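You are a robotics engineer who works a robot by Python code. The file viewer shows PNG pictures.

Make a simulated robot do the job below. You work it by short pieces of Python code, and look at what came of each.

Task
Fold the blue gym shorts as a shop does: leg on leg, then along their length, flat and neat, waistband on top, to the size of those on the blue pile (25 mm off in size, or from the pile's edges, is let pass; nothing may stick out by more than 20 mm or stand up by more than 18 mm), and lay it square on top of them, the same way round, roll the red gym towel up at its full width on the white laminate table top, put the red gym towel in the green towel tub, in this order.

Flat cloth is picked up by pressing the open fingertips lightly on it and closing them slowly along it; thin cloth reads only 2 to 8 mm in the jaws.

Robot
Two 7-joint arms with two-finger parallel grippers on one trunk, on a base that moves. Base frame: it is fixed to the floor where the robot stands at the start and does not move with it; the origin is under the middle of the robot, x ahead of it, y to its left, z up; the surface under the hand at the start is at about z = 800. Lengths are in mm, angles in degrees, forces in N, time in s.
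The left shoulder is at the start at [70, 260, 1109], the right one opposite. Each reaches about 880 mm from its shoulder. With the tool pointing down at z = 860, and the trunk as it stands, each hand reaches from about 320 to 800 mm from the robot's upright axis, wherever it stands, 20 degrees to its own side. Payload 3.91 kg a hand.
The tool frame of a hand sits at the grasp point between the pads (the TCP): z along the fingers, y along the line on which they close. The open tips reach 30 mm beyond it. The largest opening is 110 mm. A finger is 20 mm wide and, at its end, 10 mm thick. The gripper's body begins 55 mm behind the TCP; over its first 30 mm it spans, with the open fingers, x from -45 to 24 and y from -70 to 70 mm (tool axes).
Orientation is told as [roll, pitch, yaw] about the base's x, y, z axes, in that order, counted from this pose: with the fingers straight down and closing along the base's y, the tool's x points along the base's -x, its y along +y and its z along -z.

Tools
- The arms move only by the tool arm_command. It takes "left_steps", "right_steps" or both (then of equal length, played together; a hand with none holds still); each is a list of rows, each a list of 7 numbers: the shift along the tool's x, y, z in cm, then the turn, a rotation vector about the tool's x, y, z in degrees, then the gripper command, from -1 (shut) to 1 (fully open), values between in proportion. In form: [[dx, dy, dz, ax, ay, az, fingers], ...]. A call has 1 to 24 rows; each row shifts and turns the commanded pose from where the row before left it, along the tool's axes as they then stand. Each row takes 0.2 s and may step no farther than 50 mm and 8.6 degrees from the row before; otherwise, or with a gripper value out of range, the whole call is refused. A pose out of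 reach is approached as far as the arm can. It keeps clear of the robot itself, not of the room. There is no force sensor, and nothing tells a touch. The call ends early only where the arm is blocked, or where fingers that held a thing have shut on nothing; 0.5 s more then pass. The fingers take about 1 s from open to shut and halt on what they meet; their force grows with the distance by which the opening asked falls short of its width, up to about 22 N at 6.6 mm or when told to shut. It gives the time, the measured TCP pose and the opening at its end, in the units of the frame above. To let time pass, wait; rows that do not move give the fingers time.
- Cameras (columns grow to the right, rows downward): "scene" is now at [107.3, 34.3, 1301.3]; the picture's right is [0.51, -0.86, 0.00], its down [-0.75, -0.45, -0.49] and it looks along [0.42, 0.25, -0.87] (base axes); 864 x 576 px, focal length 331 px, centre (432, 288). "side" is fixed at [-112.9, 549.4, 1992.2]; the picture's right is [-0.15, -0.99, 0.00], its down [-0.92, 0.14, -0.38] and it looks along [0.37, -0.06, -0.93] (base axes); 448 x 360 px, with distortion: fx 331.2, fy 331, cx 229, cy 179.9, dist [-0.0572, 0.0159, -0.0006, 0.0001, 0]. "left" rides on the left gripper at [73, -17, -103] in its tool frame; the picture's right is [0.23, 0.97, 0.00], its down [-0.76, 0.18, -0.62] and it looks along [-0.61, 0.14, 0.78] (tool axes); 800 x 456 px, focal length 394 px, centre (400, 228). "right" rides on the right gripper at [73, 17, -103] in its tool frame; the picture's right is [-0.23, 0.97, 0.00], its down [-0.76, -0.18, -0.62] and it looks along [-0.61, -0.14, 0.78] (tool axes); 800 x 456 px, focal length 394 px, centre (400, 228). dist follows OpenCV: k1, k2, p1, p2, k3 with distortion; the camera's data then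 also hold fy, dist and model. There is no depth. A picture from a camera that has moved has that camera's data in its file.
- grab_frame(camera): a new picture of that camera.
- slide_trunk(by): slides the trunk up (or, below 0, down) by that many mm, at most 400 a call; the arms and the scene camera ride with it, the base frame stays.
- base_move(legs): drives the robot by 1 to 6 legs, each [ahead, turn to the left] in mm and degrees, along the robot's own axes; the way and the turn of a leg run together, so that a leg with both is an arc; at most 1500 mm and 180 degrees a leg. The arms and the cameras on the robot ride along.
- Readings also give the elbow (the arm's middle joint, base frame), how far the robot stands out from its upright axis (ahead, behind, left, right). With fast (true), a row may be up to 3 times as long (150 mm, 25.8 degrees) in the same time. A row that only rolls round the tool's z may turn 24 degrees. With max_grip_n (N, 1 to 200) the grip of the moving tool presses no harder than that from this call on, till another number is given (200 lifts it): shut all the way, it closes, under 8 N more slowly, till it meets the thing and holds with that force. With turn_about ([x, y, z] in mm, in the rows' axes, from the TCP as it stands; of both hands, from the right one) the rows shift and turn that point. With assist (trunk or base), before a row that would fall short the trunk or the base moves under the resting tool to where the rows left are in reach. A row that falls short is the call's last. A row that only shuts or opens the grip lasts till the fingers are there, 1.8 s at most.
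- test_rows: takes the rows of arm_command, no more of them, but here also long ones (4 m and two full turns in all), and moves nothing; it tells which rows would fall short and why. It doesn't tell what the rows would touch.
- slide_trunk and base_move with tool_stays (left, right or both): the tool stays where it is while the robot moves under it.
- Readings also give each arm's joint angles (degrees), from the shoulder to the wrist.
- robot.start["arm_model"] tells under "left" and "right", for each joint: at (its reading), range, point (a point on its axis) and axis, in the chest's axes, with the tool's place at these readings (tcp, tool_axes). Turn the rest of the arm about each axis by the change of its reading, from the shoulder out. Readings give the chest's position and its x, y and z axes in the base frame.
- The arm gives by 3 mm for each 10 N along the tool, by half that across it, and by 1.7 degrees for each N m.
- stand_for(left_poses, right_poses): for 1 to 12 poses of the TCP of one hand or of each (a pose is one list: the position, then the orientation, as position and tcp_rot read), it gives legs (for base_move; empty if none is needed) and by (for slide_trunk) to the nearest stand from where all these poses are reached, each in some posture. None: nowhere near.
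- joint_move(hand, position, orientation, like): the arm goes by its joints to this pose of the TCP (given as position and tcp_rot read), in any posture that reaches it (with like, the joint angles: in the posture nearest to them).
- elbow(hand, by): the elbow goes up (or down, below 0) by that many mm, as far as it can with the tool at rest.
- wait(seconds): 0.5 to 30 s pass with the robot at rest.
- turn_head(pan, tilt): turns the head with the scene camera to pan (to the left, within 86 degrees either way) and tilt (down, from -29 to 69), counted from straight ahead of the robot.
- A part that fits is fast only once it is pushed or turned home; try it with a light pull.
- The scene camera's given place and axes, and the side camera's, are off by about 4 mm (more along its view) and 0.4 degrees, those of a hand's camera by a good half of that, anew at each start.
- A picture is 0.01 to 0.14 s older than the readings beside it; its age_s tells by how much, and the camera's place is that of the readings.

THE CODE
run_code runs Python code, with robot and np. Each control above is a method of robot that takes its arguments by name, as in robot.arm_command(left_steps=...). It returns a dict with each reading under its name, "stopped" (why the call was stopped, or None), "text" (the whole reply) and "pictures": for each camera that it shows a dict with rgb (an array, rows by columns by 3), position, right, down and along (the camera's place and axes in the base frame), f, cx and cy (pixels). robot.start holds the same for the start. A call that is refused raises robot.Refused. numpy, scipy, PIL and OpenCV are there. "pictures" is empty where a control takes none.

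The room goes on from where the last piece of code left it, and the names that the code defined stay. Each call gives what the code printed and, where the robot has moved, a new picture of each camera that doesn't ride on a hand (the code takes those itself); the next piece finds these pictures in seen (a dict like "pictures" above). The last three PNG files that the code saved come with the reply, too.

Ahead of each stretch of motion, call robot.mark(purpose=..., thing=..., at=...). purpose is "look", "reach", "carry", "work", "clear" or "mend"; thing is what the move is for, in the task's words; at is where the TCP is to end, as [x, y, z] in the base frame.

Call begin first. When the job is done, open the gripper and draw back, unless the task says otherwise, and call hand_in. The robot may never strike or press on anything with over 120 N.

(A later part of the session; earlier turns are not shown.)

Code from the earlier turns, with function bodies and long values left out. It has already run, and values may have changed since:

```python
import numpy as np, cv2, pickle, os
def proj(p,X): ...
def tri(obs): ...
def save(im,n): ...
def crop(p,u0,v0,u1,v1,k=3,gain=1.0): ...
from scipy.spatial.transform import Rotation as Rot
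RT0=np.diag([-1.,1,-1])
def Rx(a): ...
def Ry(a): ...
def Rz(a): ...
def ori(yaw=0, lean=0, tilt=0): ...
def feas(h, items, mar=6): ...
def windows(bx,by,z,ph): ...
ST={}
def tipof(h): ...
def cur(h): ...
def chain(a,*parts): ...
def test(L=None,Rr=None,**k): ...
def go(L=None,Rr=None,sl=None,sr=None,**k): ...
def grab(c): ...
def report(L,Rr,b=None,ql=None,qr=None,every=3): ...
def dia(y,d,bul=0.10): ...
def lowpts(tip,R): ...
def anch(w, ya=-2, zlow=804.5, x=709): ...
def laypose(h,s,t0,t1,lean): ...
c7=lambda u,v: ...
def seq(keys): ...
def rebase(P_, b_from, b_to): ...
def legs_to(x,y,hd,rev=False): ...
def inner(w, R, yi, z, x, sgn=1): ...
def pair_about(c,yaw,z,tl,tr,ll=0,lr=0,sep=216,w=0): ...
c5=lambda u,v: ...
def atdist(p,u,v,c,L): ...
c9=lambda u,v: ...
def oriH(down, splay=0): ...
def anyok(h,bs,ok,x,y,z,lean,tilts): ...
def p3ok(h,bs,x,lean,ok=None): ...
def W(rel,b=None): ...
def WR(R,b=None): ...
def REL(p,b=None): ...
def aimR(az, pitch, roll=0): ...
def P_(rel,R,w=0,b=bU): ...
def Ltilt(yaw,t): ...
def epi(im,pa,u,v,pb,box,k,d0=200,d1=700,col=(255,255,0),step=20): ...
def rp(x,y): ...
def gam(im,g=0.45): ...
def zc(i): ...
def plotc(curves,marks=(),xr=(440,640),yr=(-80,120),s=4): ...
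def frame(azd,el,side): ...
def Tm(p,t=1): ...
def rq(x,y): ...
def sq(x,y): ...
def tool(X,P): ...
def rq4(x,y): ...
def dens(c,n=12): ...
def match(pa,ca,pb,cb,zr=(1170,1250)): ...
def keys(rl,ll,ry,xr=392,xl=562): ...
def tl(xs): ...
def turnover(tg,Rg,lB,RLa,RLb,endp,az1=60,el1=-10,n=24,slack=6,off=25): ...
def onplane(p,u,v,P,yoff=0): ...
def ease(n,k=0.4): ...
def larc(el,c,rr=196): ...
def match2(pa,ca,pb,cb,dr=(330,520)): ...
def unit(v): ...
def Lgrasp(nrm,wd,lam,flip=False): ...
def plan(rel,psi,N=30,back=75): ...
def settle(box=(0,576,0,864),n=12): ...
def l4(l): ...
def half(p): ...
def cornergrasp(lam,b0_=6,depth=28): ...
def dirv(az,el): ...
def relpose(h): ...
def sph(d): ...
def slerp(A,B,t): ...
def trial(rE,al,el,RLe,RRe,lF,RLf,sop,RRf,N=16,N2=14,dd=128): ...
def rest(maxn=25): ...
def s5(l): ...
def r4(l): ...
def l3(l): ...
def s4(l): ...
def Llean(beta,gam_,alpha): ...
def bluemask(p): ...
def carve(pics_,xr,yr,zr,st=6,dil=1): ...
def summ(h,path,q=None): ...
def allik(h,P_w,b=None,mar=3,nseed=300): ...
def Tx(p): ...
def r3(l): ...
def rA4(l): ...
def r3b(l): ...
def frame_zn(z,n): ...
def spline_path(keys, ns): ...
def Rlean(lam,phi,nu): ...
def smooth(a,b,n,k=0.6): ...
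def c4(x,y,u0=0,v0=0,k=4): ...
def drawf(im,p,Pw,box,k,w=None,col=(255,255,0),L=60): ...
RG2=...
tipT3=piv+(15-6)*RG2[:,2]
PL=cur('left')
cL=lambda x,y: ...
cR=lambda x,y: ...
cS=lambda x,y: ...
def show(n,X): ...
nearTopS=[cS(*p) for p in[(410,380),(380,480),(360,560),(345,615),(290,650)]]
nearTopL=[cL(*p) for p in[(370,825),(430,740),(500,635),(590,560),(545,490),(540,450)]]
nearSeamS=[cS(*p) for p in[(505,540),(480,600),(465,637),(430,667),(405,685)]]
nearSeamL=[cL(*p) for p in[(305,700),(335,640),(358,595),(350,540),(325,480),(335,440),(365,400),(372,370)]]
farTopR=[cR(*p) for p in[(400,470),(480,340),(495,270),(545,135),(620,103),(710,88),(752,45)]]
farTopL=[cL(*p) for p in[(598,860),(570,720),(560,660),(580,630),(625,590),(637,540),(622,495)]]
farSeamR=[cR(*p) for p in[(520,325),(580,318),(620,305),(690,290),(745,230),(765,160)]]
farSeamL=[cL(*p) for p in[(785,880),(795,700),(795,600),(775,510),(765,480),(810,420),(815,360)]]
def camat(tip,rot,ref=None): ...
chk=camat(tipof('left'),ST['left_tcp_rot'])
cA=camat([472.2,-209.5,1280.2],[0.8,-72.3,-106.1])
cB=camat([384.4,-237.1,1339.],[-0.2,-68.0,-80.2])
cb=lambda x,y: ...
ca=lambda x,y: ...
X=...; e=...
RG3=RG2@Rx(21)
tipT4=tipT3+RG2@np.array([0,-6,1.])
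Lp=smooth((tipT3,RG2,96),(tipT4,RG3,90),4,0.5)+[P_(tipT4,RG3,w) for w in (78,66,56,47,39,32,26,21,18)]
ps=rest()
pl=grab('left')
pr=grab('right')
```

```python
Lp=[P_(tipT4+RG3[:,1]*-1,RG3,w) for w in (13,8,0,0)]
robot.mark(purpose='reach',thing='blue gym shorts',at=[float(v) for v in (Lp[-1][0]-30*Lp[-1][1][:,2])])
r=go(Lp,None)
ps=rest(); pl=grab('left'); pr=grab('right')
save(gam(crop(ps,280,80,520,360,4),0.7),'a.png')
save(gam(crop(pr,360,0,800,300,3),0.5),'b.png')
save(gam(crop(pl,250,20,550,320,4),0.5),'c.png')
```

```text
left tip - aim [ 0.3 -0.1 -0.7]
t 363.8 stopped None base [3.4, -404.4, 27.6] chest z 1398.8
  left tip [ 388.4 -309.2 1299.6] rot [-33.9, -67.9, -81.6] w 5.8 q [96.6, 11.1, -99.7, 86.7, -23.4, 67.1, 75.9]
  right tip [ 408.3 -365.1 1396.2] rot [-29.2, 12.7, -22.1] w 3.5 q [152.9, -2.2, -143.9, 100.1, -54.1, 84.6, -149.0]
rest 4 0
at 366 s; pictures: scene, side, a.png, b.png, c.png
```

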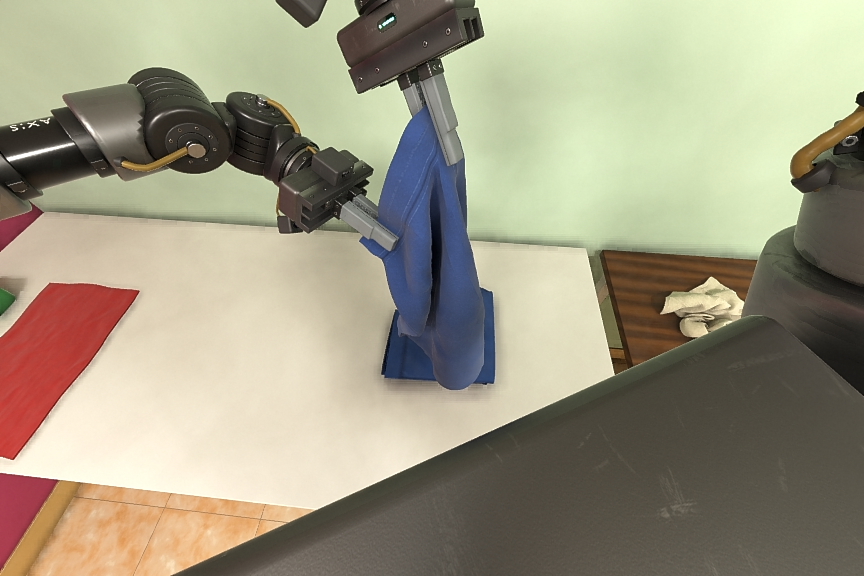

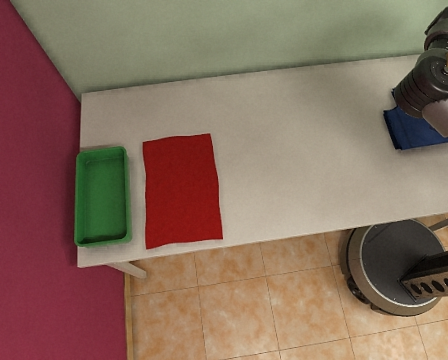

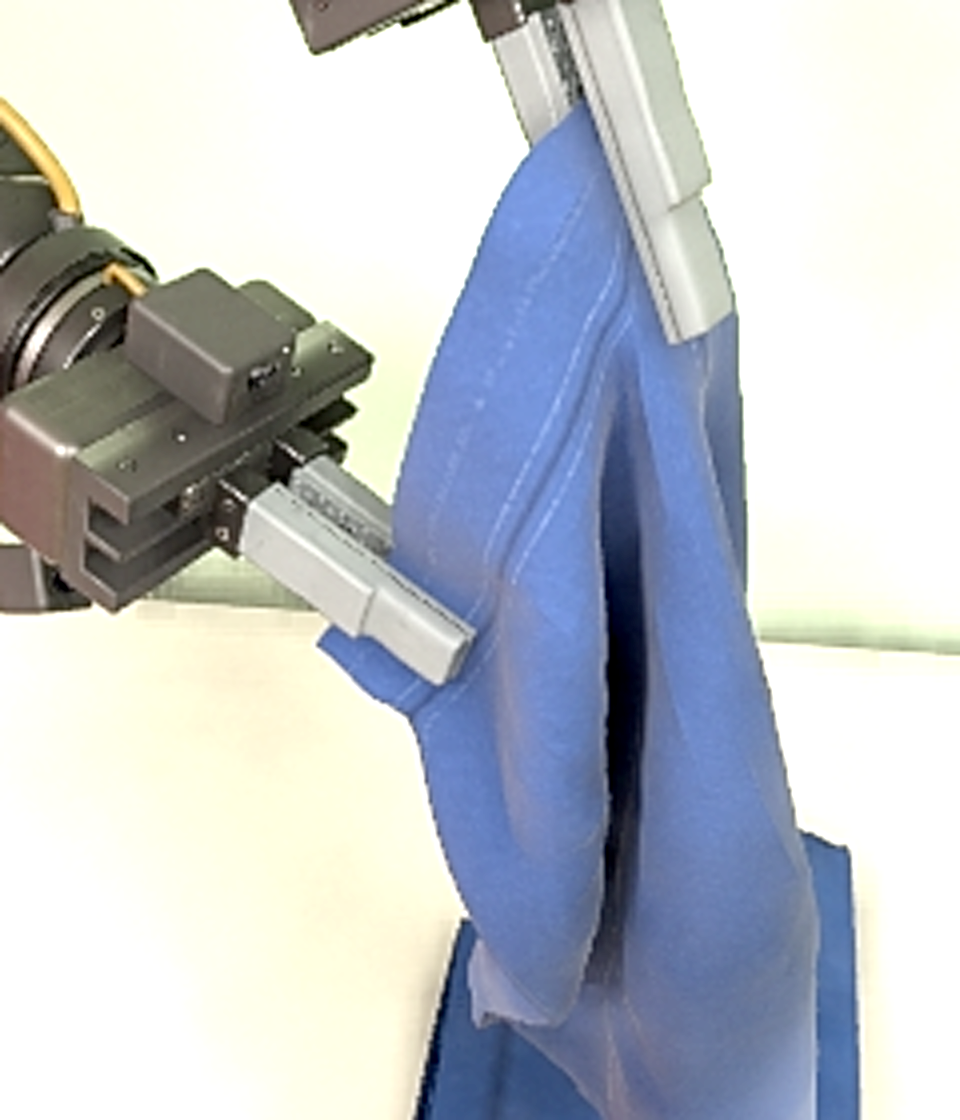

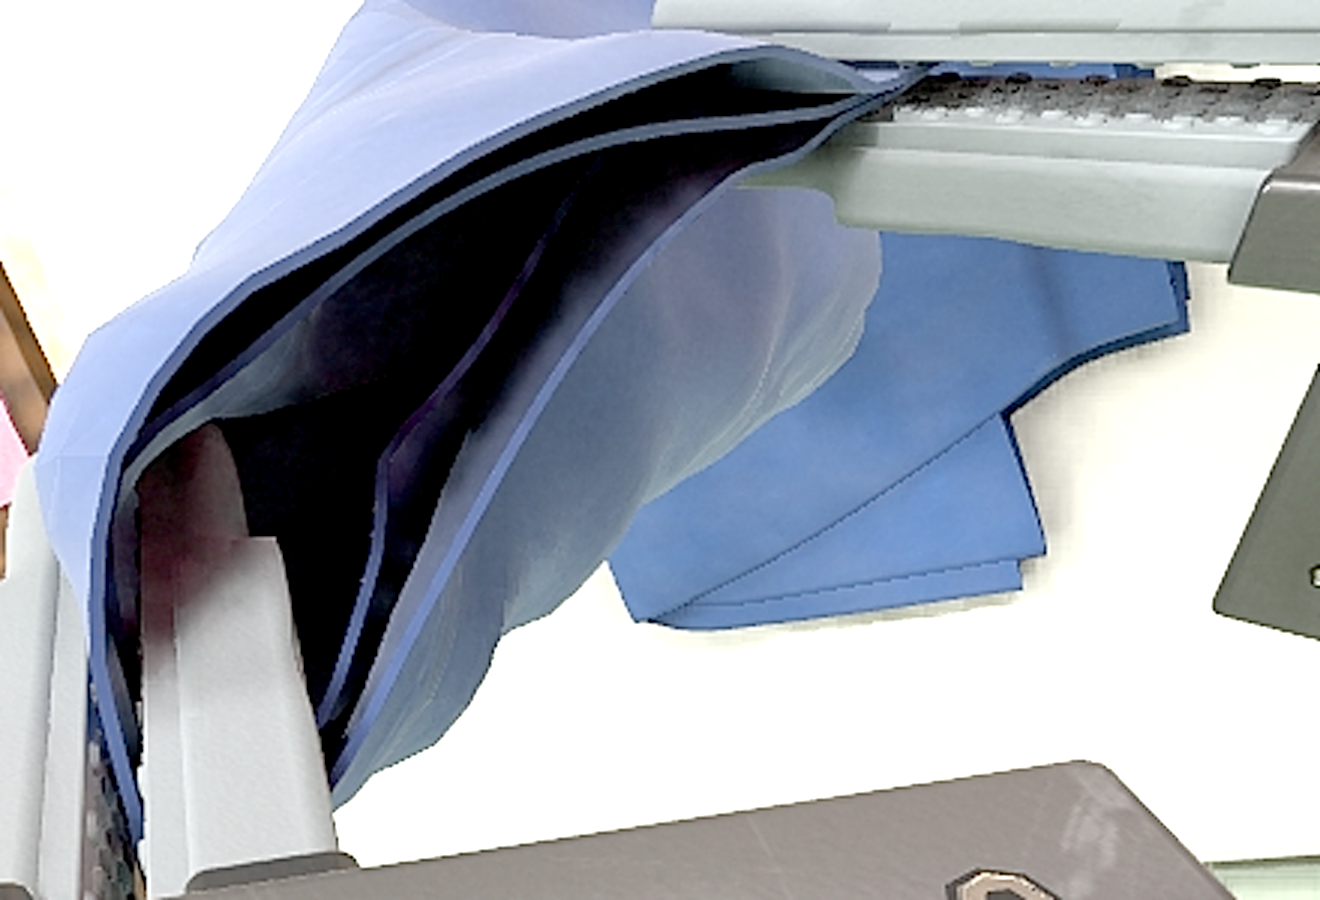

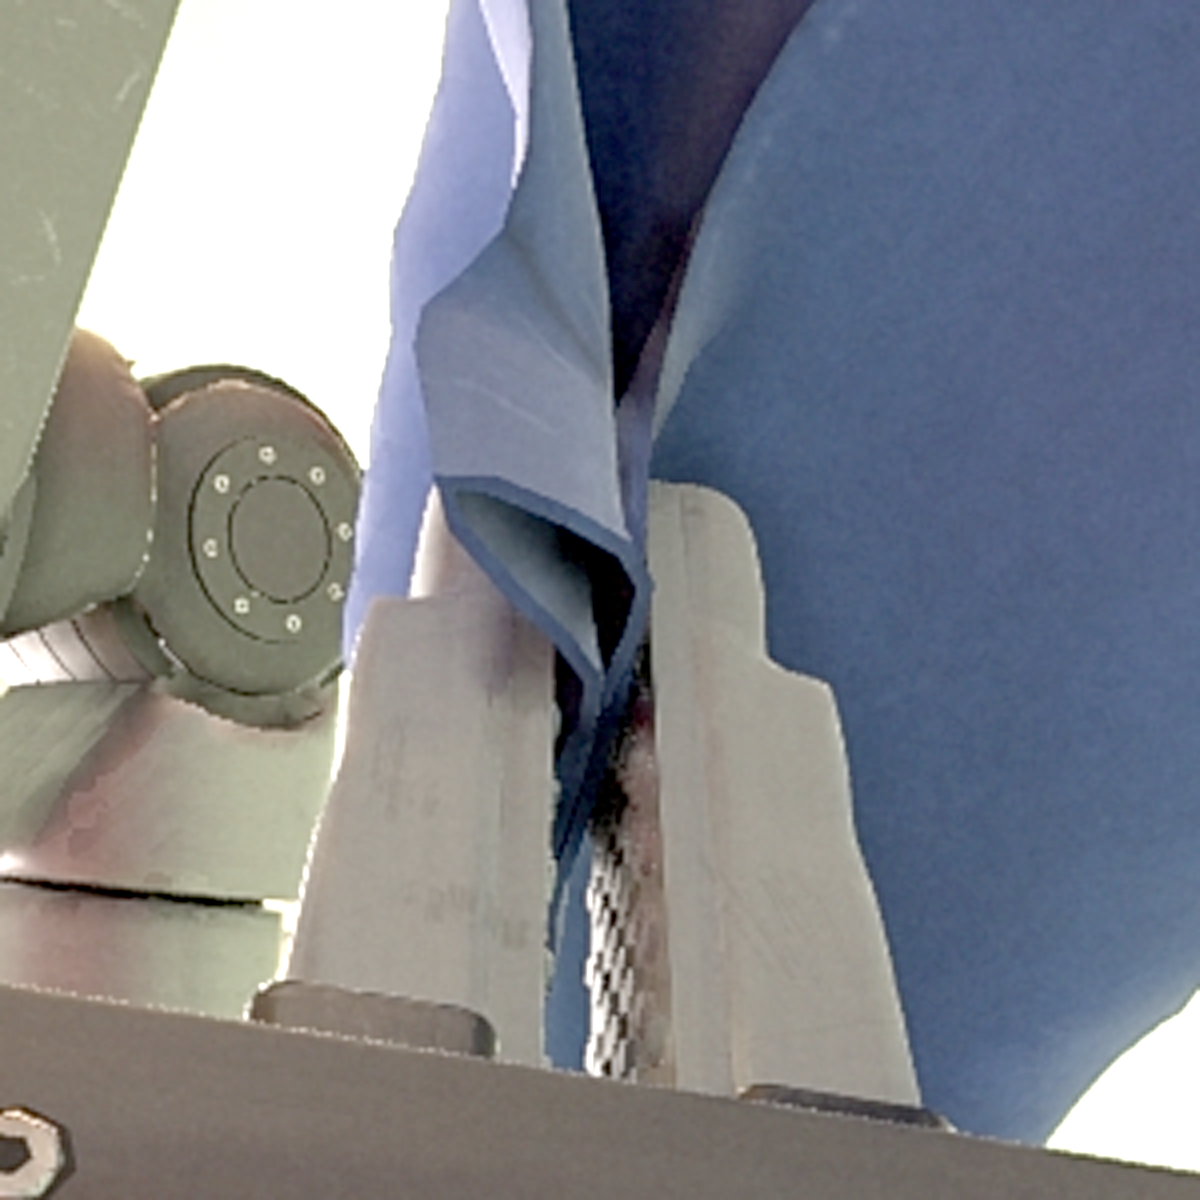

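```python
HD=np.arange(-70,31,5)
def Rpose(y,z,t,yaw,lean=8,x=394): 
    R=ori(yaw,lean,t);return np.array([x,y,z])+48*R[:,2],R
def Lpose(y,z,t,lean=-5,x=545): 
    R=ori(180,lean,t);return np.array([x,y,z])+35*R[:,2],R
for bx,by,cz in [(10,-250,1300),(10,-100,1300),(10,30,1290)]:
    ph=[]
    for nm,(y,z,t) in dict(A=(-290,1320,0),B=(-510,1100,0),D=(-280,950,-30),F=(-245,885,-40)).items():
        for yaw in (225,245): ph.append((nm+' R %d'%yaw,'right',*Rpose(y,z,t,yaw)))
        ph.append((nm+' L','left',*Lpose(y,z,t)))
    windows(bx,by,cz,ph)
```

```text
base 10 -250 1300                  |    |    |    | 
A R 225                      ...........#########. (np.int64(-15), np.int64(25))
A R 245                      ...........#########. (np.int64(-15), np.int64(25))
A L                          .....########........ (np.int64(-45), np.int64(-10))
B R 225                      ....##########....... (np.int64(-50), np.int64(-5))
B R 245                      ....##########....... (np.int64(-50), np.int64(-5))
B L                          ##########........... (np.int64(-70), np.int64(-25))
D R 225                      ................##### (np.int64(10), np.int64(30))
D R 245                      ................##### (np.int64(10), np.int64(30))
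D L                          ##################... (np.int64(-70), np.int64(15))
F R 225                      ...................## (np.int64(25), np.int64(30))
F R 245                      ...................## (np.int64(25), np.int64(30))
F L                          ###################.. (np.int64(-70), np.int64(20))
base 10 -100 1300                  |    |    |    | 
A R 225                      .......##########.... (np.int64(-35), np.int64(10))
A R 245                      .......##########.... (np.int64(-35), np.int64(10))
A L                          ..########........... (np.int64(-60), np.int64(-25))
B R 225                      ...############...... (np.int64(-55), np.int64(0))
B R 245                      ...############...... (np.int64(-55), np.int64(0))
B L                          ######............... (np.int64(-70), np.int64(-45))
D R 225                      ............######... (np.int64(-10), np.int64(15))
D R 245                      ............######... (np.int64(-10), np.int64(15))
D L                          ###############...... (np.int64(-70), np.int64(0))
F R 225                      ..................... 
F R 245                      ..................... 
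F L                          ################..... (np.int64(-70), np.int64(5))
base 10 30 1290                  |    |    |    | 
A R 225                      .....##########...... (np.int64(-45), np.int64(0))
A R 245                      .....##########...... (np.int64(-45), np.int64(0))
A L                          .####................ (np.int64(-65), np.int64(-50))
B R 225                      ...###########.###### (np.int64(-55), np.int64(30))
B R 245                      ...###########..##### (np.int64(-55), np.int64(30))
B L                          #.................... (np.int64(-70), np.int64(-70))
D R 225                      .......########...... (np.int64(-35), np.int64(0))
D R 245                      .......########...... (np.int64(-35), np.int64(0))
D L                          ############......... (np.int64(-70), np.int64(-15))
F R 225                      ..................... 
F R 245                      ..................... 
F L                          #############........ (np.int64(-70), np.int64(-10))
at 366 s; pictures: none, as the robot has not moved
```

```python
import time
t0=time.time()
HD=np.arange(-70,31,5)
for bx,by in [(10,-400),(10,-300),(10,-200),(10,-100),(10,0)]:
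    print('=== base',bx,by,'   hd -70 ... 30')
    for nm,(y,z,tsR,tsL,czs) in dict(A=(-290,1320,(0,15),(0,),(1330,1420)),B=(-510,1100,(0,15),(0,-15),(1200,1330)),F=(-270,885,(-5,),(-20,),(1050,1200,1300))).items():
        for cz in czs:
            okR=np.zeros(len(HD),bool);okL=okR.copy()
            for t in tsR: okR|=feas('right',[(*Rpose(y,z,t,240),(bx,by,hd,cz)) for hd in HD])
            for t in tsL: okL|=feas('left',[(*Lpose(y,z,t),(bx,by,hd,cz)) for hd in HD])
            print(nm,cz,''.join('#' if a and b else 'r' if a else 'l' if b else '.' for a,b in zip(okR,okL)), HD[okR&okL].tolist())
print(time.time()-t0)
```

```text
=== base 10 -400    hd -70 ... 30
A 1330 ........llllll##rrrrr [0, 5]
A 1420 .......lllll######rrr [-10, -5, 0, 5, 10, 15]
B 1200 ..llll#########r..... [-40, -35, -30, -25, -20, -15, -10, -5, 0]
B 1330 .lllll#########...... [-40, -35, -30, -25, -20, -15, -10, -5, 0]
F 1050 .lllllllllllllll####r [10, 15, 20, 25]
F 1200 llllllllllllllll####r [10, 15, 20, 25]
F 1300 llllllllllllllll###rr [10, 15, 20]
=== base 10 -300    hd -70 ... 30
A 1330 .....lllll####rrrrrr. [-20, -15, -10, -5]
A 1420 .....llll#######rrr.. [-25, -20, -15, -10, -5, 0, 5]
B 1200 llll#########r....... [-50, -45, -40, -35, -30, -25, -20, -15, -10]
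B 1330 llll#########r....... [-50, -45, -40, -35, -30, -25, -20, -15, -10]
F 1050 .....llllllll######r. [-5, 0, 5, 10, 15, 20]
F 1200 lllllllllllll#####rrr [-5, 0, 5, 10, 15]
F 1300 lllllllllllll#####rrr [-5, 0, 5, 10, 15]
=== base 10 -200    hd -70 ... 30
A 1330 ...llll#####rrrrrr... [-35, -30, -25, -20, -15]
A 1420 ...llll#######rr..... [-35, -30, -25, -20, -15, -10, -5]
B 1200 lll#######rrrr....... [-55, -50, -45, -40, -35, -30, -25]
B 1330 lll########rrrr...... [-55, -50, -45, -40, -35, -30, -25, -20]
F 1050 ...lllllll#######.... [-20, -15, -10, -5, 0, 5, 10]
F 1200 llllllllll#######r... [-20, -15, -10, -5, 0, 5, 10]
F 1300 llllllllll######rrrrr [-20, -15, -10, -5, 0, 5]
=== base 10 -100    hd -70 ... 30
A 1330 ..lll#####rrrrrr..... [-45, -40, -35, -30, -25]
A 1420 .lll#######rrr....... [-50, -45, -40, -35, -30, -25, -20]
B 1200 lll#####rrrrrrr..rrrr [-55, -50, -45, -40, -35]
B 1330 lll#####rrrrrrrrrrrrr [-55, -50, -45, -40, -35]
F 1050 llllll########l...... [-40, -35, -30, -25, -20, -15, -10, -5]
F 1200 lllllll#######rr..... [-35, -30, -25, -20, -15, -10, -5]
F 1300 lllllll#######rrrrr.. [-35, -30, -25, -20, -15, -10, -5]
=== base 10 0    hd -70 ... 30
A 1330 llll####rrrrrrrr..... [-50, -45, -40, -35]
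A 1420 lll######rrrrr....... [-55, -50, -45, -40, -35, -30]
B 1200 lll#rrrrrrrrrr..rrrrr [-55]
B 1330 lll##rrrrrrrrrrrrrrrr [-55, -50]
F 1050 lllll#######rr....... [-45, -40, -35, -30, -25, -20, -15]
F 1200 llll########rrr...... [-50, -45, -40, -35, -30, -25, -20, -15]
F 1300 llll#######rrrrrrrr.. [-50, -45, -40, -35, -30, -25, -20]
3.5235369205474854
at 366 s; pictures: none, as the robot has not moved
```

```python
def laypath(bx,by,hd,cz,yawR=240,sep=150,keys=None):
    b=(bx,by,hd,cz)
    keys=keys or [(-290,1345,0,0),(-330,1270,8,8),(-420,1180,12,10),(-505,1100,5,0),(-440,1065,-5,-12),(-350,980,-10,-20),(-268,885,-10,-25)]
    KR=[(*Rpose(y,z,tr,yawR),0) for y,z,tr,tl in keys];KL=[(*Lpose(y,z,tl,x=394+sep),0) for y,z,tr,tl in keys]
    Rp=chain(KR[0],*[(k,4) for k in KR[1:]]);Lp=chain(KL[0],*[(k,4) for k in KL[1:]])
    return b,[KL[0]]+Lp,[KR[0]]+Rp
def bestq(h,P,b,ref):
    Q=allik(h,P,b)
    if len(Q)==0: return None
    return Q[np.abs(Q-ref).sum(1).argmin()]
for cand in [(10,-100,-35,1330),(10,-150,-30,1330),(10,-100,-32,1300)]:
    b,Lp,Rp=laypath(*cand)
    ql=bestq('left',Lp[0],b,np.array(ST['left_joint angles']));qr=bestq('right',Rp[0],b,np.array(ST['right_joint angles']))
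    print(cand)
    if ql is None or qr is None: print('none');continue
    report(Lp,Rp,b,ql,qr,every=4)
```

```text
(10, -100, -35, 1330)
0 [143, 7, -139, 84, -54, 61, 18] 0 [143, -6, -108, 96, -54, 42, -74] 0 pair 55 body 44 13
4 [130, -2, -135, 72, -69, 58, 8] 0 [130, 3, -108, 104, -52, 30, -75] 0 pair 55 body 30 36
8 [109, -21, -145, 34, -82, 64, -11] 12 [117, 13, -114, 104, -52, 21, -89] 0 pair 42 body 14 68
12 [99, -21, -145, 28, -56, 60, 10] 25 [108, 17, -118, 98, -56, 12, -103] 0 pair 59 body 18 80
16 [100, 2, -116, 64, -56, 22, 13] 0 [106, 5, -119, 102, -61, 0, -89] 0 pair 55 body 55 59
20 [89, 22, -111, 88, -48, 1, 10] 0 [94, -10, -119, 96, -66, -10, -80] 0 pair 55 body 90 35
24 [73, 35, -107, 93, -38, -9, -5] 0 [73, -18, -113, 77, -75, -24, -88] 0 pair 56 body 109 13
(10, -150, -30, 1330)
0 [145, 7, -139, 87, -51, 60, 17] 0 [144, -6, -105, 99, -55, 41, -66] 0 pair 55 body 44 12
4 [131, -1, -133, 77, -67, 56, 9] 0 [131, 2, -106, 108, -52, 28, -65] 0 pair 55 body 31 34
8 [115, -18, -142, 50, -70, 62, 1] 0 [118, 14, -112, 112, -51, 16, -78] 0 pair 55 body 13 69
12 [106, -21, -145, 43, -46, 56, 20] 9 [109, 19, -118, 108, -56, 7, -91] 0 pair 53 body 16 83
16 [101, 3, -116, 71, -56, 21, 13] 0 [107, 4, -119, 109, -61, -2, -78] 0 pair 55 body 56 57
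20 [89, 22, -112, 91, -48, 1, 8] 0 [94, -12, -119, 99, -68, -10, -70] 0 pair 55 body 90 31
24 [73, 35, -108, 94, -39, -8, -9] 0 [70, -20, -111, 77, -79, -26, -81] 0 pair 56 body 110 9
(10, -100, -32, 1300)
0 [143, 1, -140, 75, -57, 68, 11] 0 [146, -3, -109, 96, -56, 46, -75] 0 pair 55 body 30 20
4 [131, -10, -141, 62, -71, 67, 0] 0 [134, 6, -108, 105, -53, 33, -74] 0 pair 55 body 13 42
8 [116, -21, -145, 44, -69, 67, 2] 21 [121, 17, -114, 107, -52, 23, -86] 0 pair 44 body 8 73
12 [107, -21, -145, 41, -43, 58, 23] 33 [112, 21, -119, 103, -57, 13, -100] 0 pair 47 body 15 86
16 [103, -3, -119, 60, -56, 29, 13] 0 [111, 9, -119, 107, -61, 3, -86] 0 pair 55 body 44 63
20 [93, 17, -112, 86, -49, 5, 12] 0 [100, -8, -121, 102, -65, -7, -74] 0 pair 55 body 83 38
24 [78, 31, -108, 93, -41, -7, -2] 0 [80, -16, -115, 86, -74, -19, -78] 0 pair 56 body 105 21
at 366 s; pictures: none, as the robot has not moved
```

```python
bL=(10,-100,-37,1330)
def hang(y,z,dip=8,sep=146,tr=0,tl=0,yawR=240,x=394,leanR=8,leanL=-6,psi=0):
    # top-edge point of the centre fold at (x,y,z); waistband dips by 'dip' toward the ends; psi: yaw of the hanging plane
    Q=Rz(psi)
    RR_=Q@Rx(tr)@Ry(dip)@ori(yawR,leanR,0);RL_=Q@Rx(tl)@Ry(dip)@ori(180,leanL,0)
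    E=np.array([x,y,z],float);EL=E+Q@Rx((tr+tl)/2)@Ry(dip)@np.array([sep,0,0.])
    return (EL+35*RL_[:,2],RL_,0),(E+48*RR_[:,2],RR_,0)
PLh,PRh=hang(-290,1400)
lT,RLT=REL(PLh[0],bL),Rz(-bL[2])@PLh[1];rT,RRT=REL(PRh[0],bL),Rz(-bL[2])@PRh[1]
print(lT.round(),RLT[:,2].round(2),rT.round(),RRT[:,2].round(2))
l0,RL0=relpose('left');r0,RR0=relpose('right')
rt0=r0-48*RR0[:,2];rt1=rT-48*RRT[:,2];d0=(l0-35*RL0[:,2])-rt0;d1=(lT-35*RLT[:,2])-rt1
print(np.linalg.norm(d0),np.linalg.norm(d1))
Lp=[];Rp=[]
for t in ease(20,0.7):
    Rr_=slerp(RR0,RRT,t);Rl_=slerp(RL0,RLT,t);rt=rt0*(1-t)+rt1*t
    dd=unit(unit(d0)*(1-t)+unit(d1)*t)*(np.linalg.norm(d0)*(1-t)+np.linalg.norm(d1)*t-4*np.sin(np.pi*t))
    Rp.append(P_(rt+48*Rr_[:,2],Rr_,0));Lp.append(P_(rt+dd+35*Rl_[:,2],Rl_,0))
report(Lp,Rp,every=3);print([round(np.linalg.norm(a[0]-c[0])) for a,c in zip(Lp,Rp)]);test(Lp,Rp)
```

```text
[ 530.  161. 1346.] [-0.19 -0.15 -0.97] [ 421.   79. 1352.] [-0. -0. -1.]
144.85110900739298 146.0
0 [98, 11, -100, 87, -24, 67, 75] 0 [150, -1, -139, 99, -64, 83, -153] 0 pair 72 body 71 29
3 [103, 13, -105, 87, -28, 69, 69] 0 [148, 2, -131, 99, -64, 79, -141] 0 pair 68 body 73 33
6 [112, 14, -113, 87, -33, 72, 59] 0 [145, 3, -123, 98, -60, 73, -124] 0 pair 62 body 72 33
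9 [122, 14, -122, 85, -40, 73, 45] 0 [143, 1, -117, 97, -58, 66, -108] 0 pair 58 body 66 29
12 [128, 13, -128, 83, -52, 71, 29] 0 [142, -3, -113, 95, -57, 59, -96] 0 pair 55 body 60 20
15 [132, 13, -129, 82, -61, 65, 18] 0 [141, -7, -111, 92, -57, 54, -87] 0 pair 53 body 59 10
18 [134, 14, -130, 83, -64, 61, 14] 0 [141, -11, -110, 89, -57, 51, -82] 0 pair 52 body 60 2
19 [135, 14, -130, 83, -65, 60, 13] 0 [141, -11, -110, 89, -58, 50, -81] 0 pair 52 body 60 0
[113, 114, 114, 114, 114, 115, 116, 117, 118, 119, 121, 123, 125, 127, 129, 131, 133, 134, 136, 136]
left_steps 20 max mm 20.0 max deg 4.0
right_steps 20 max mm 15.7 max deg 3.2
every row is in reach
at 366 s; pictures: scene, side
```

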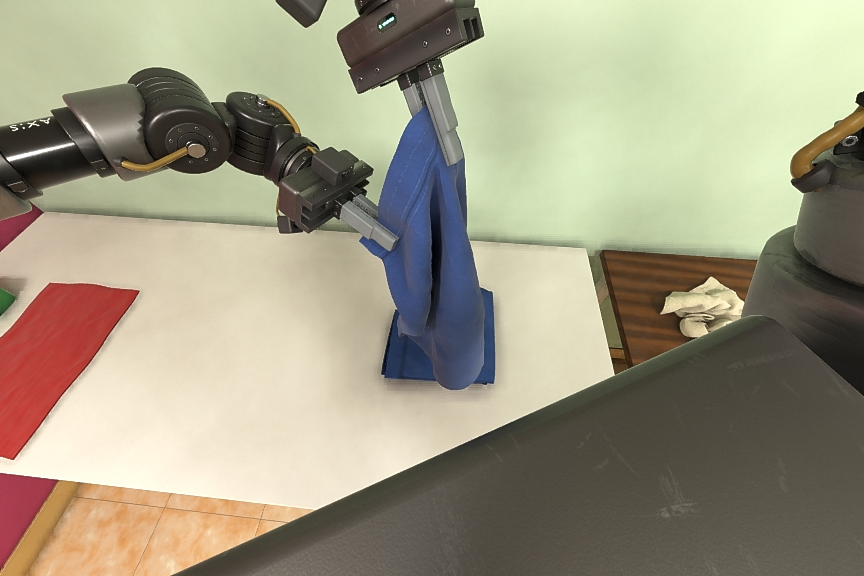

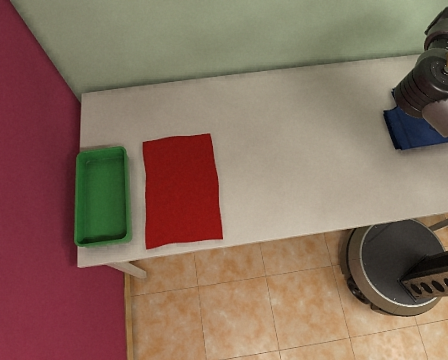

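```python
PLh,PRh=hang(-350,1405,leanR=5,leanL=-5,sep=145)
lT,RLT=REL(PLh[0],bL),Rz(-bL[2])@PLh[1];rT,RRT=REL(PRh[0],bL),Rz(-bL[2])@PRh[1]
rt1=rT-48*RRT[:,2];d1=(lT-35*RLT[:,2])-rt1
Lp=[];Rp=[]
for t in ease(20,0.7):
    Rr_=slerp(RR0,RRT,t);Rl_=slerp(RL0,RLT,t);rt=rt0*(1-t)+rt1*t
    dd=unit(unit(d0)*(1-t)+unit(d1)*t)*(np.linalg.norm(d0)*(1-t)+np.linalg.norm(d1)*t-4*np.sin(np.pi*t))
    Rp.append(P_(rt+48*Rr_[:,2],Rr_,0));Lp.append(P_(rt+dd+35*Rl_[:,2],Rl_,0))
report(Lp,Rp,every=5);r=test(Lp,Rp)
if 'every row is in reach' in r['text']:
    robot.mark(purpose='work',thing='blue gym shorts',at=[float(v) for v in (Lp[-1][0]-30*Lp[-1][1][:,2])])
    r=go(Lp,Rp)
    ps=rest(); pl=grab('left'); pr=grab('right'); pd=grab('side')
    save(gam(crop(ps,120,0,520,440,3),0.7),'a.png')
    save(np.vstack([gam(pl['rgb'],0.5),gam(pr['rgb'],0.5)]),'b.png')
    save(gam(crop(pd,298,0,448,180,6),0.7),'c.png')
```

```text
0 [98, 11, -100, 87, -24, 67, 75] 0 [151, -1, -139, 99, -64, 83, -153] 0 pair 72 body 71 28
5 [109, 12, -111, 84, -30, 72, 63] 0 [147, 2, -129, 97, -63, 76, -134] 0 pair 63 body 68 32
10 [124, 8, -127, 77, -40, 76, 42] 0 [143, 0, -121, 94, -59, 67, -112] 0 pair 53 body 53 27
15 [130, 3, -133, 70, -60, 72, 16] 0 [142, -5, -118, 89, -58, 58, -96] 0 pair 48 body 40 15
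19 [132, 3, -134, 69, -65, 66, 9] 0 [141, -8, -117, 87, -59, 55, -90] 0 pair 47 body 39 8
left_steps 20 max mm 18.9 max deg 4.0
right_steps 20 max mm 13.0 max deg 3.1
every row is in reach
left tip - aim [-2.2 -0.5  0.4]
right tip - aim [0.  1.1 0.4]
t 370.5 stopped None base [3.4, -404.4, 27.6] chest z 1398.8
  left tip [ 450.   -42.6 1351.1] rot [-0.3, -13.2, -114.9] w 5.8 q [137.7, 2.2, -146.1, 76.2, -36.7, 70.0, 29.7]
  right tip [ 392.9 -165.9 1357.4] rot [-2.6, -1.1, -55.3] w 3.5 q [140.1, -8.1, -115.4, 85.9, -61.3, 54.2, -91.8]
rest 3 0
at 372 s; pictures: scene, side, a.png, b.png, c.png
```

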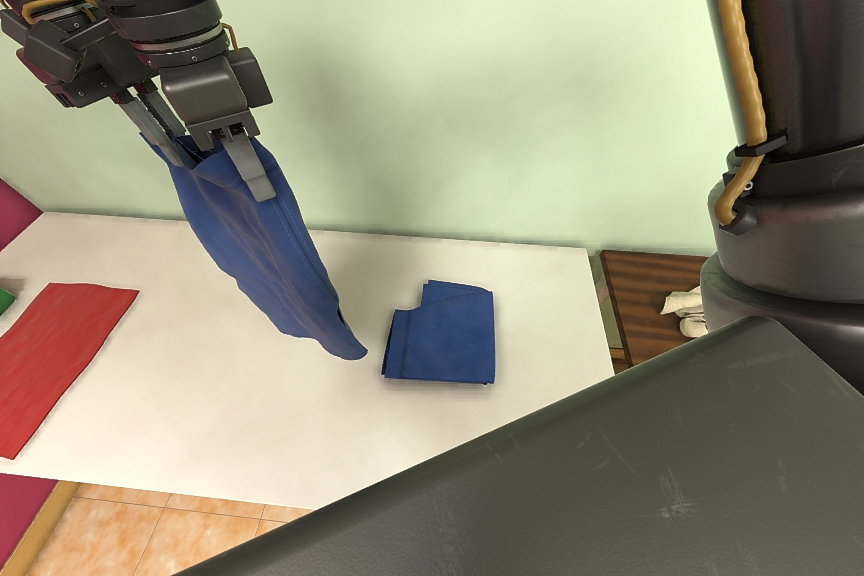

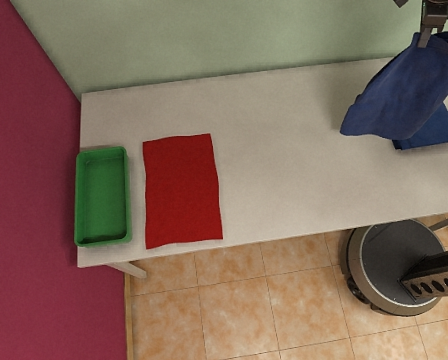

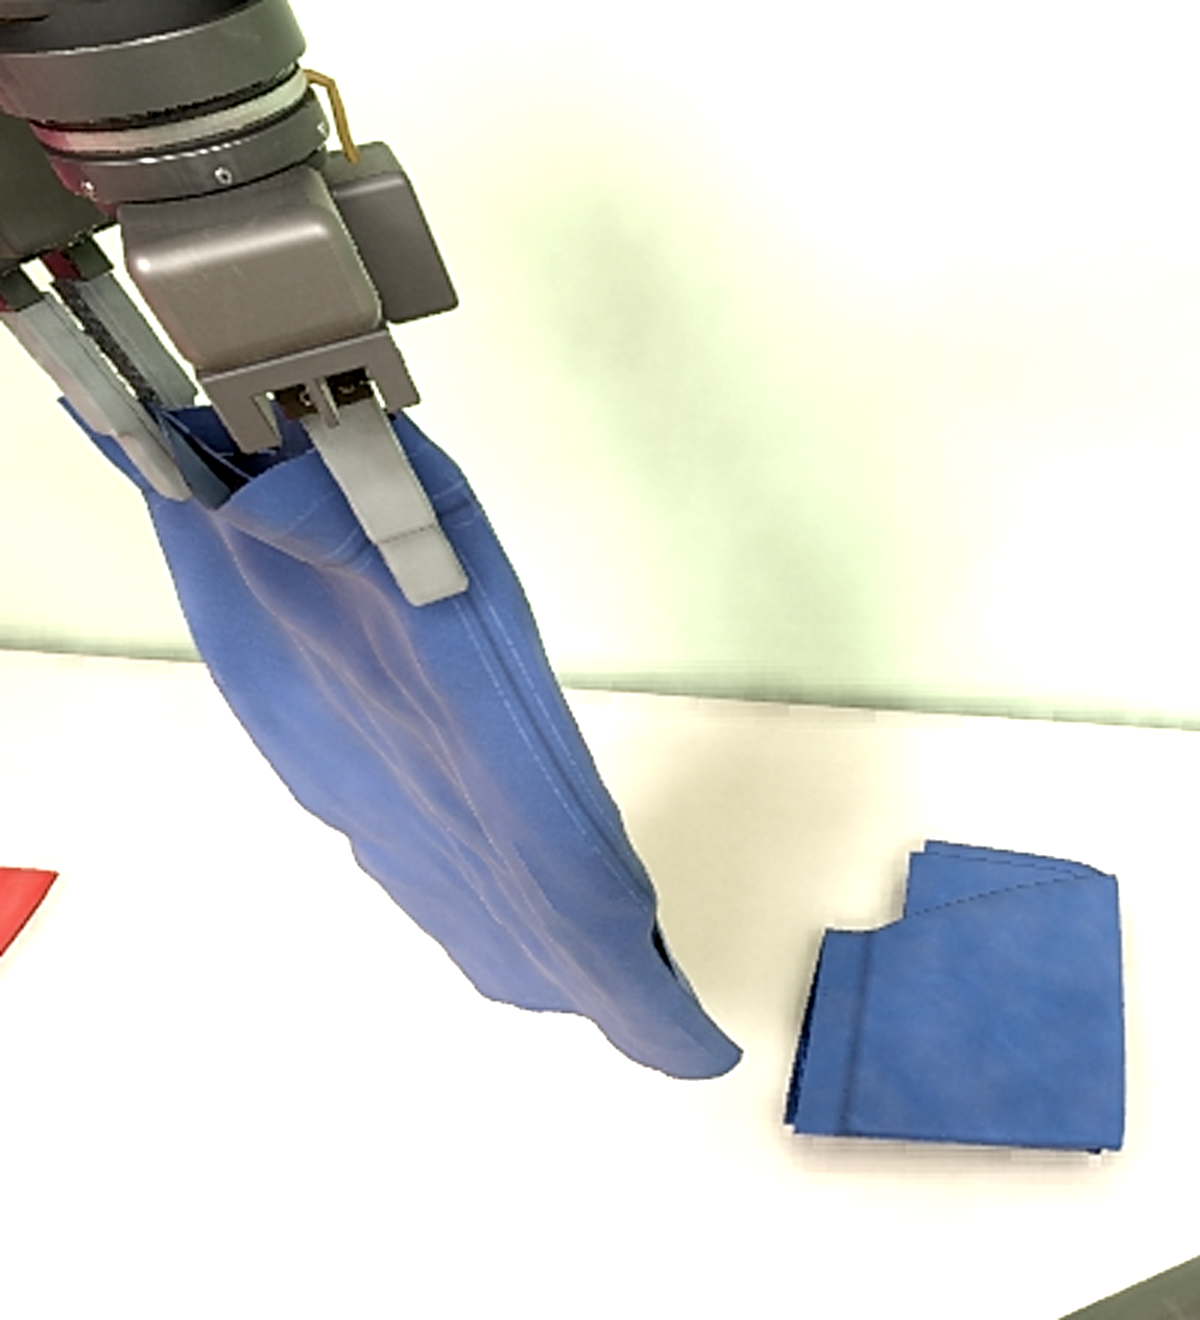

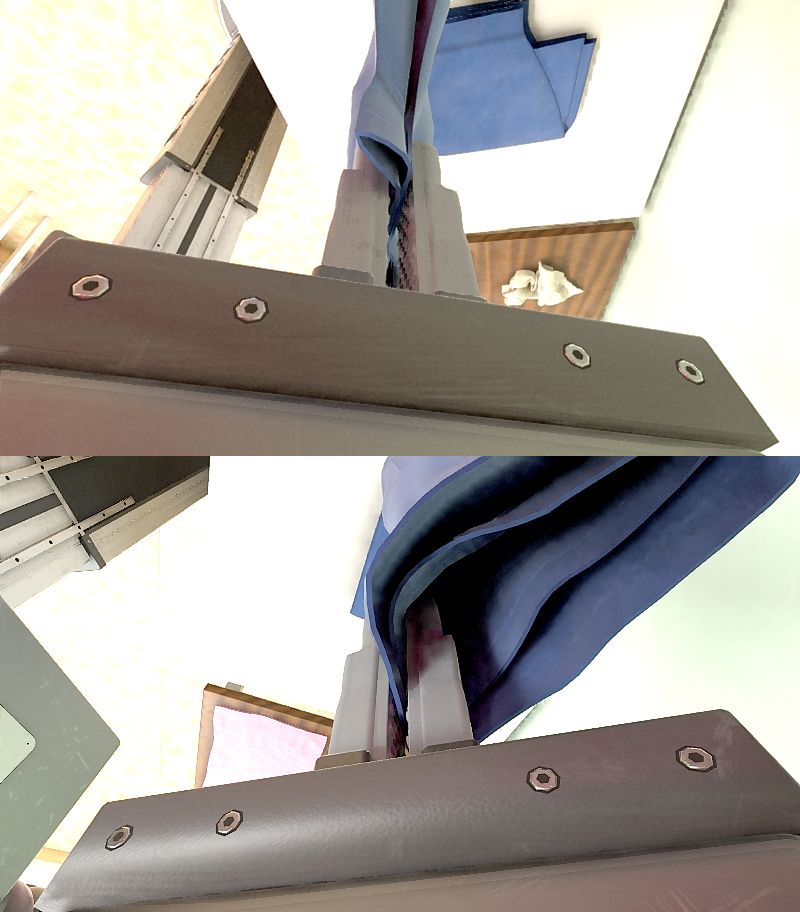

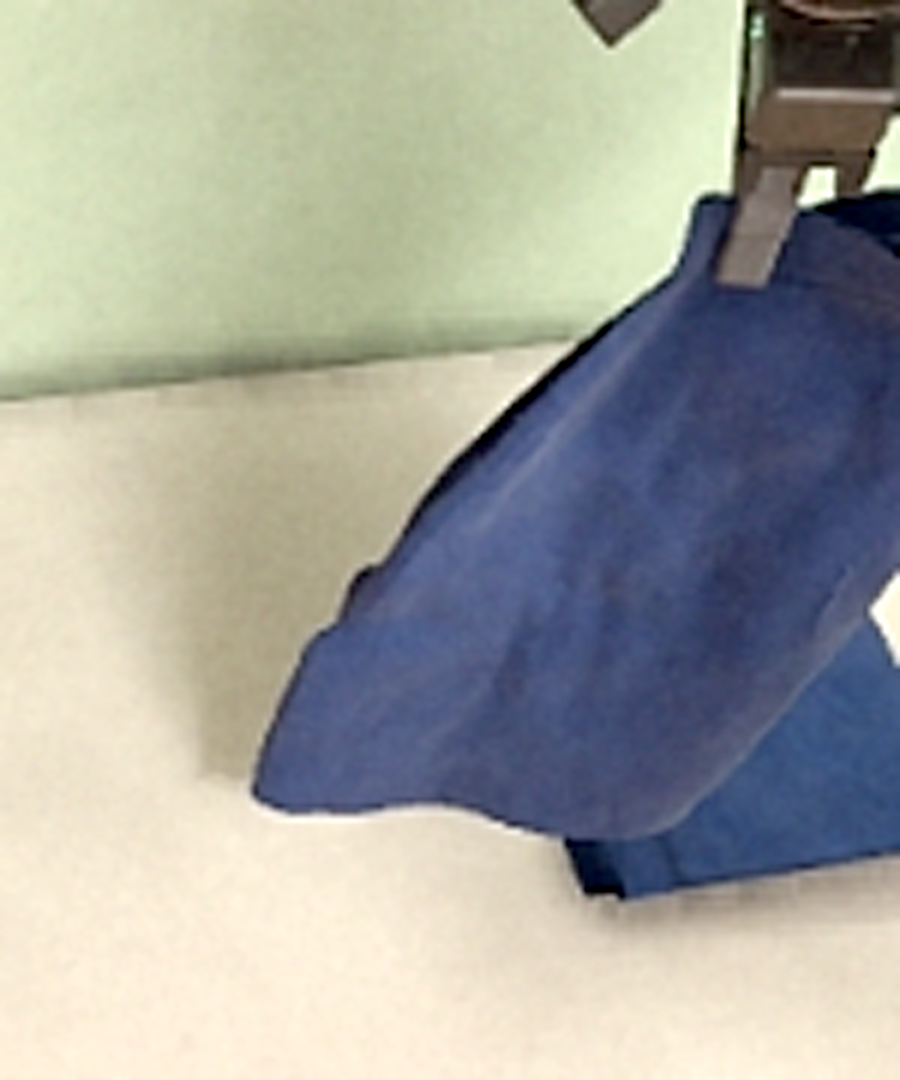

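```python
PRc=cur('right');PLc=cur('left')
Rtop=PRc[0]-52*PRc[1][:,2];Ltop=PLc[0]-36*PLc[1][:,2];ex=unit(Ltop-Rtop);ey=unit(np.cross([0,0,1],ex));ez=np.cross(ex,ey);F=np.c_[ex,ey,ez]
def planview(p,dz=0,s=4,xr=(-50,200),yr=(-90,90)):
    xs=np.arange(xr[0],xr[1],1/s);ys=np.arange(yr[1],yr[0],-1/s);X,Y=np.meshgrid(xs,ys)
    Pw=Rtop+X[...,None]*ex+Y[...,None]*ey+dz*ez;uv=proj(p,Pw).astype(np.float32)
    im=cv2.remap(np.ascontiguousarray(p['rgb']),uv[...,0]-.5,uv[...,1]-.5,cv2.INTER_CUBIC);im=gam(im,0.5).copy()
    for x in range(0,200,50): cv2.line(im,(int((x-xr[0])*s),0),(int((x-xr[0])*s),im.shape[0]),(255,255,0),1)
    for y in (-50,0,50): cv2.line(im,(0,int((yr[1]-y)*s)),(im.shape[1],int((yr[1]-y)*s)),(255,255,0),1)
    return im
print(np.linalg.norm(Ltop-Rtop))
save(np.vstack([planview(pr),planview(ps)]),'a.png')
def sideview(p,s=1.5,xr=(-120,380),zr=(-560,60),dy=0):
    e1=unit(np.r_[ex[:2],0]);xs=np.arange(xr[0],xr[1],1/s);zs=np.arange(zr[1],zr[0],-1/s);X,Z=np.meshgrid(xs,zs)
    Pw=Rtop+X[...,None]*e1+Z[...,None]*np.array([0,0,1.])+dy*ey;uv=proj(p,Pw).astype(np.float32)
    im=cv2.remap(np.ascontiguousarray(p['rgb']),uv[...,0]-.5,uv[...,1]-.5,cv2.INTER_CUBIC);im=gam(im,0.6).copy()
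    for x in range(-100,380,100): cv2.line(im,(int((x-xr[0])*s),0),(int((x-xr[0])*s),im.shape[0]),(255,255,0),1)
    for z in range(0,-560,-100): cv2.line(im,(0,int((zr[1]-z)*s)),(im.shape[1],int((zr[1]-z)*s)),(255,255,0),1)
    return im
save(np.hstack([sideview(pd,dy=10),sideview(ps,dy=10)]),'b.png')
print(Rtop.round(),Ltop.round())
```

```text
143.4404377966387
[ 394. -164. 1409.] [ 454.  -35. 1386.]
at 372 s; pictures: a.png, b.png
```

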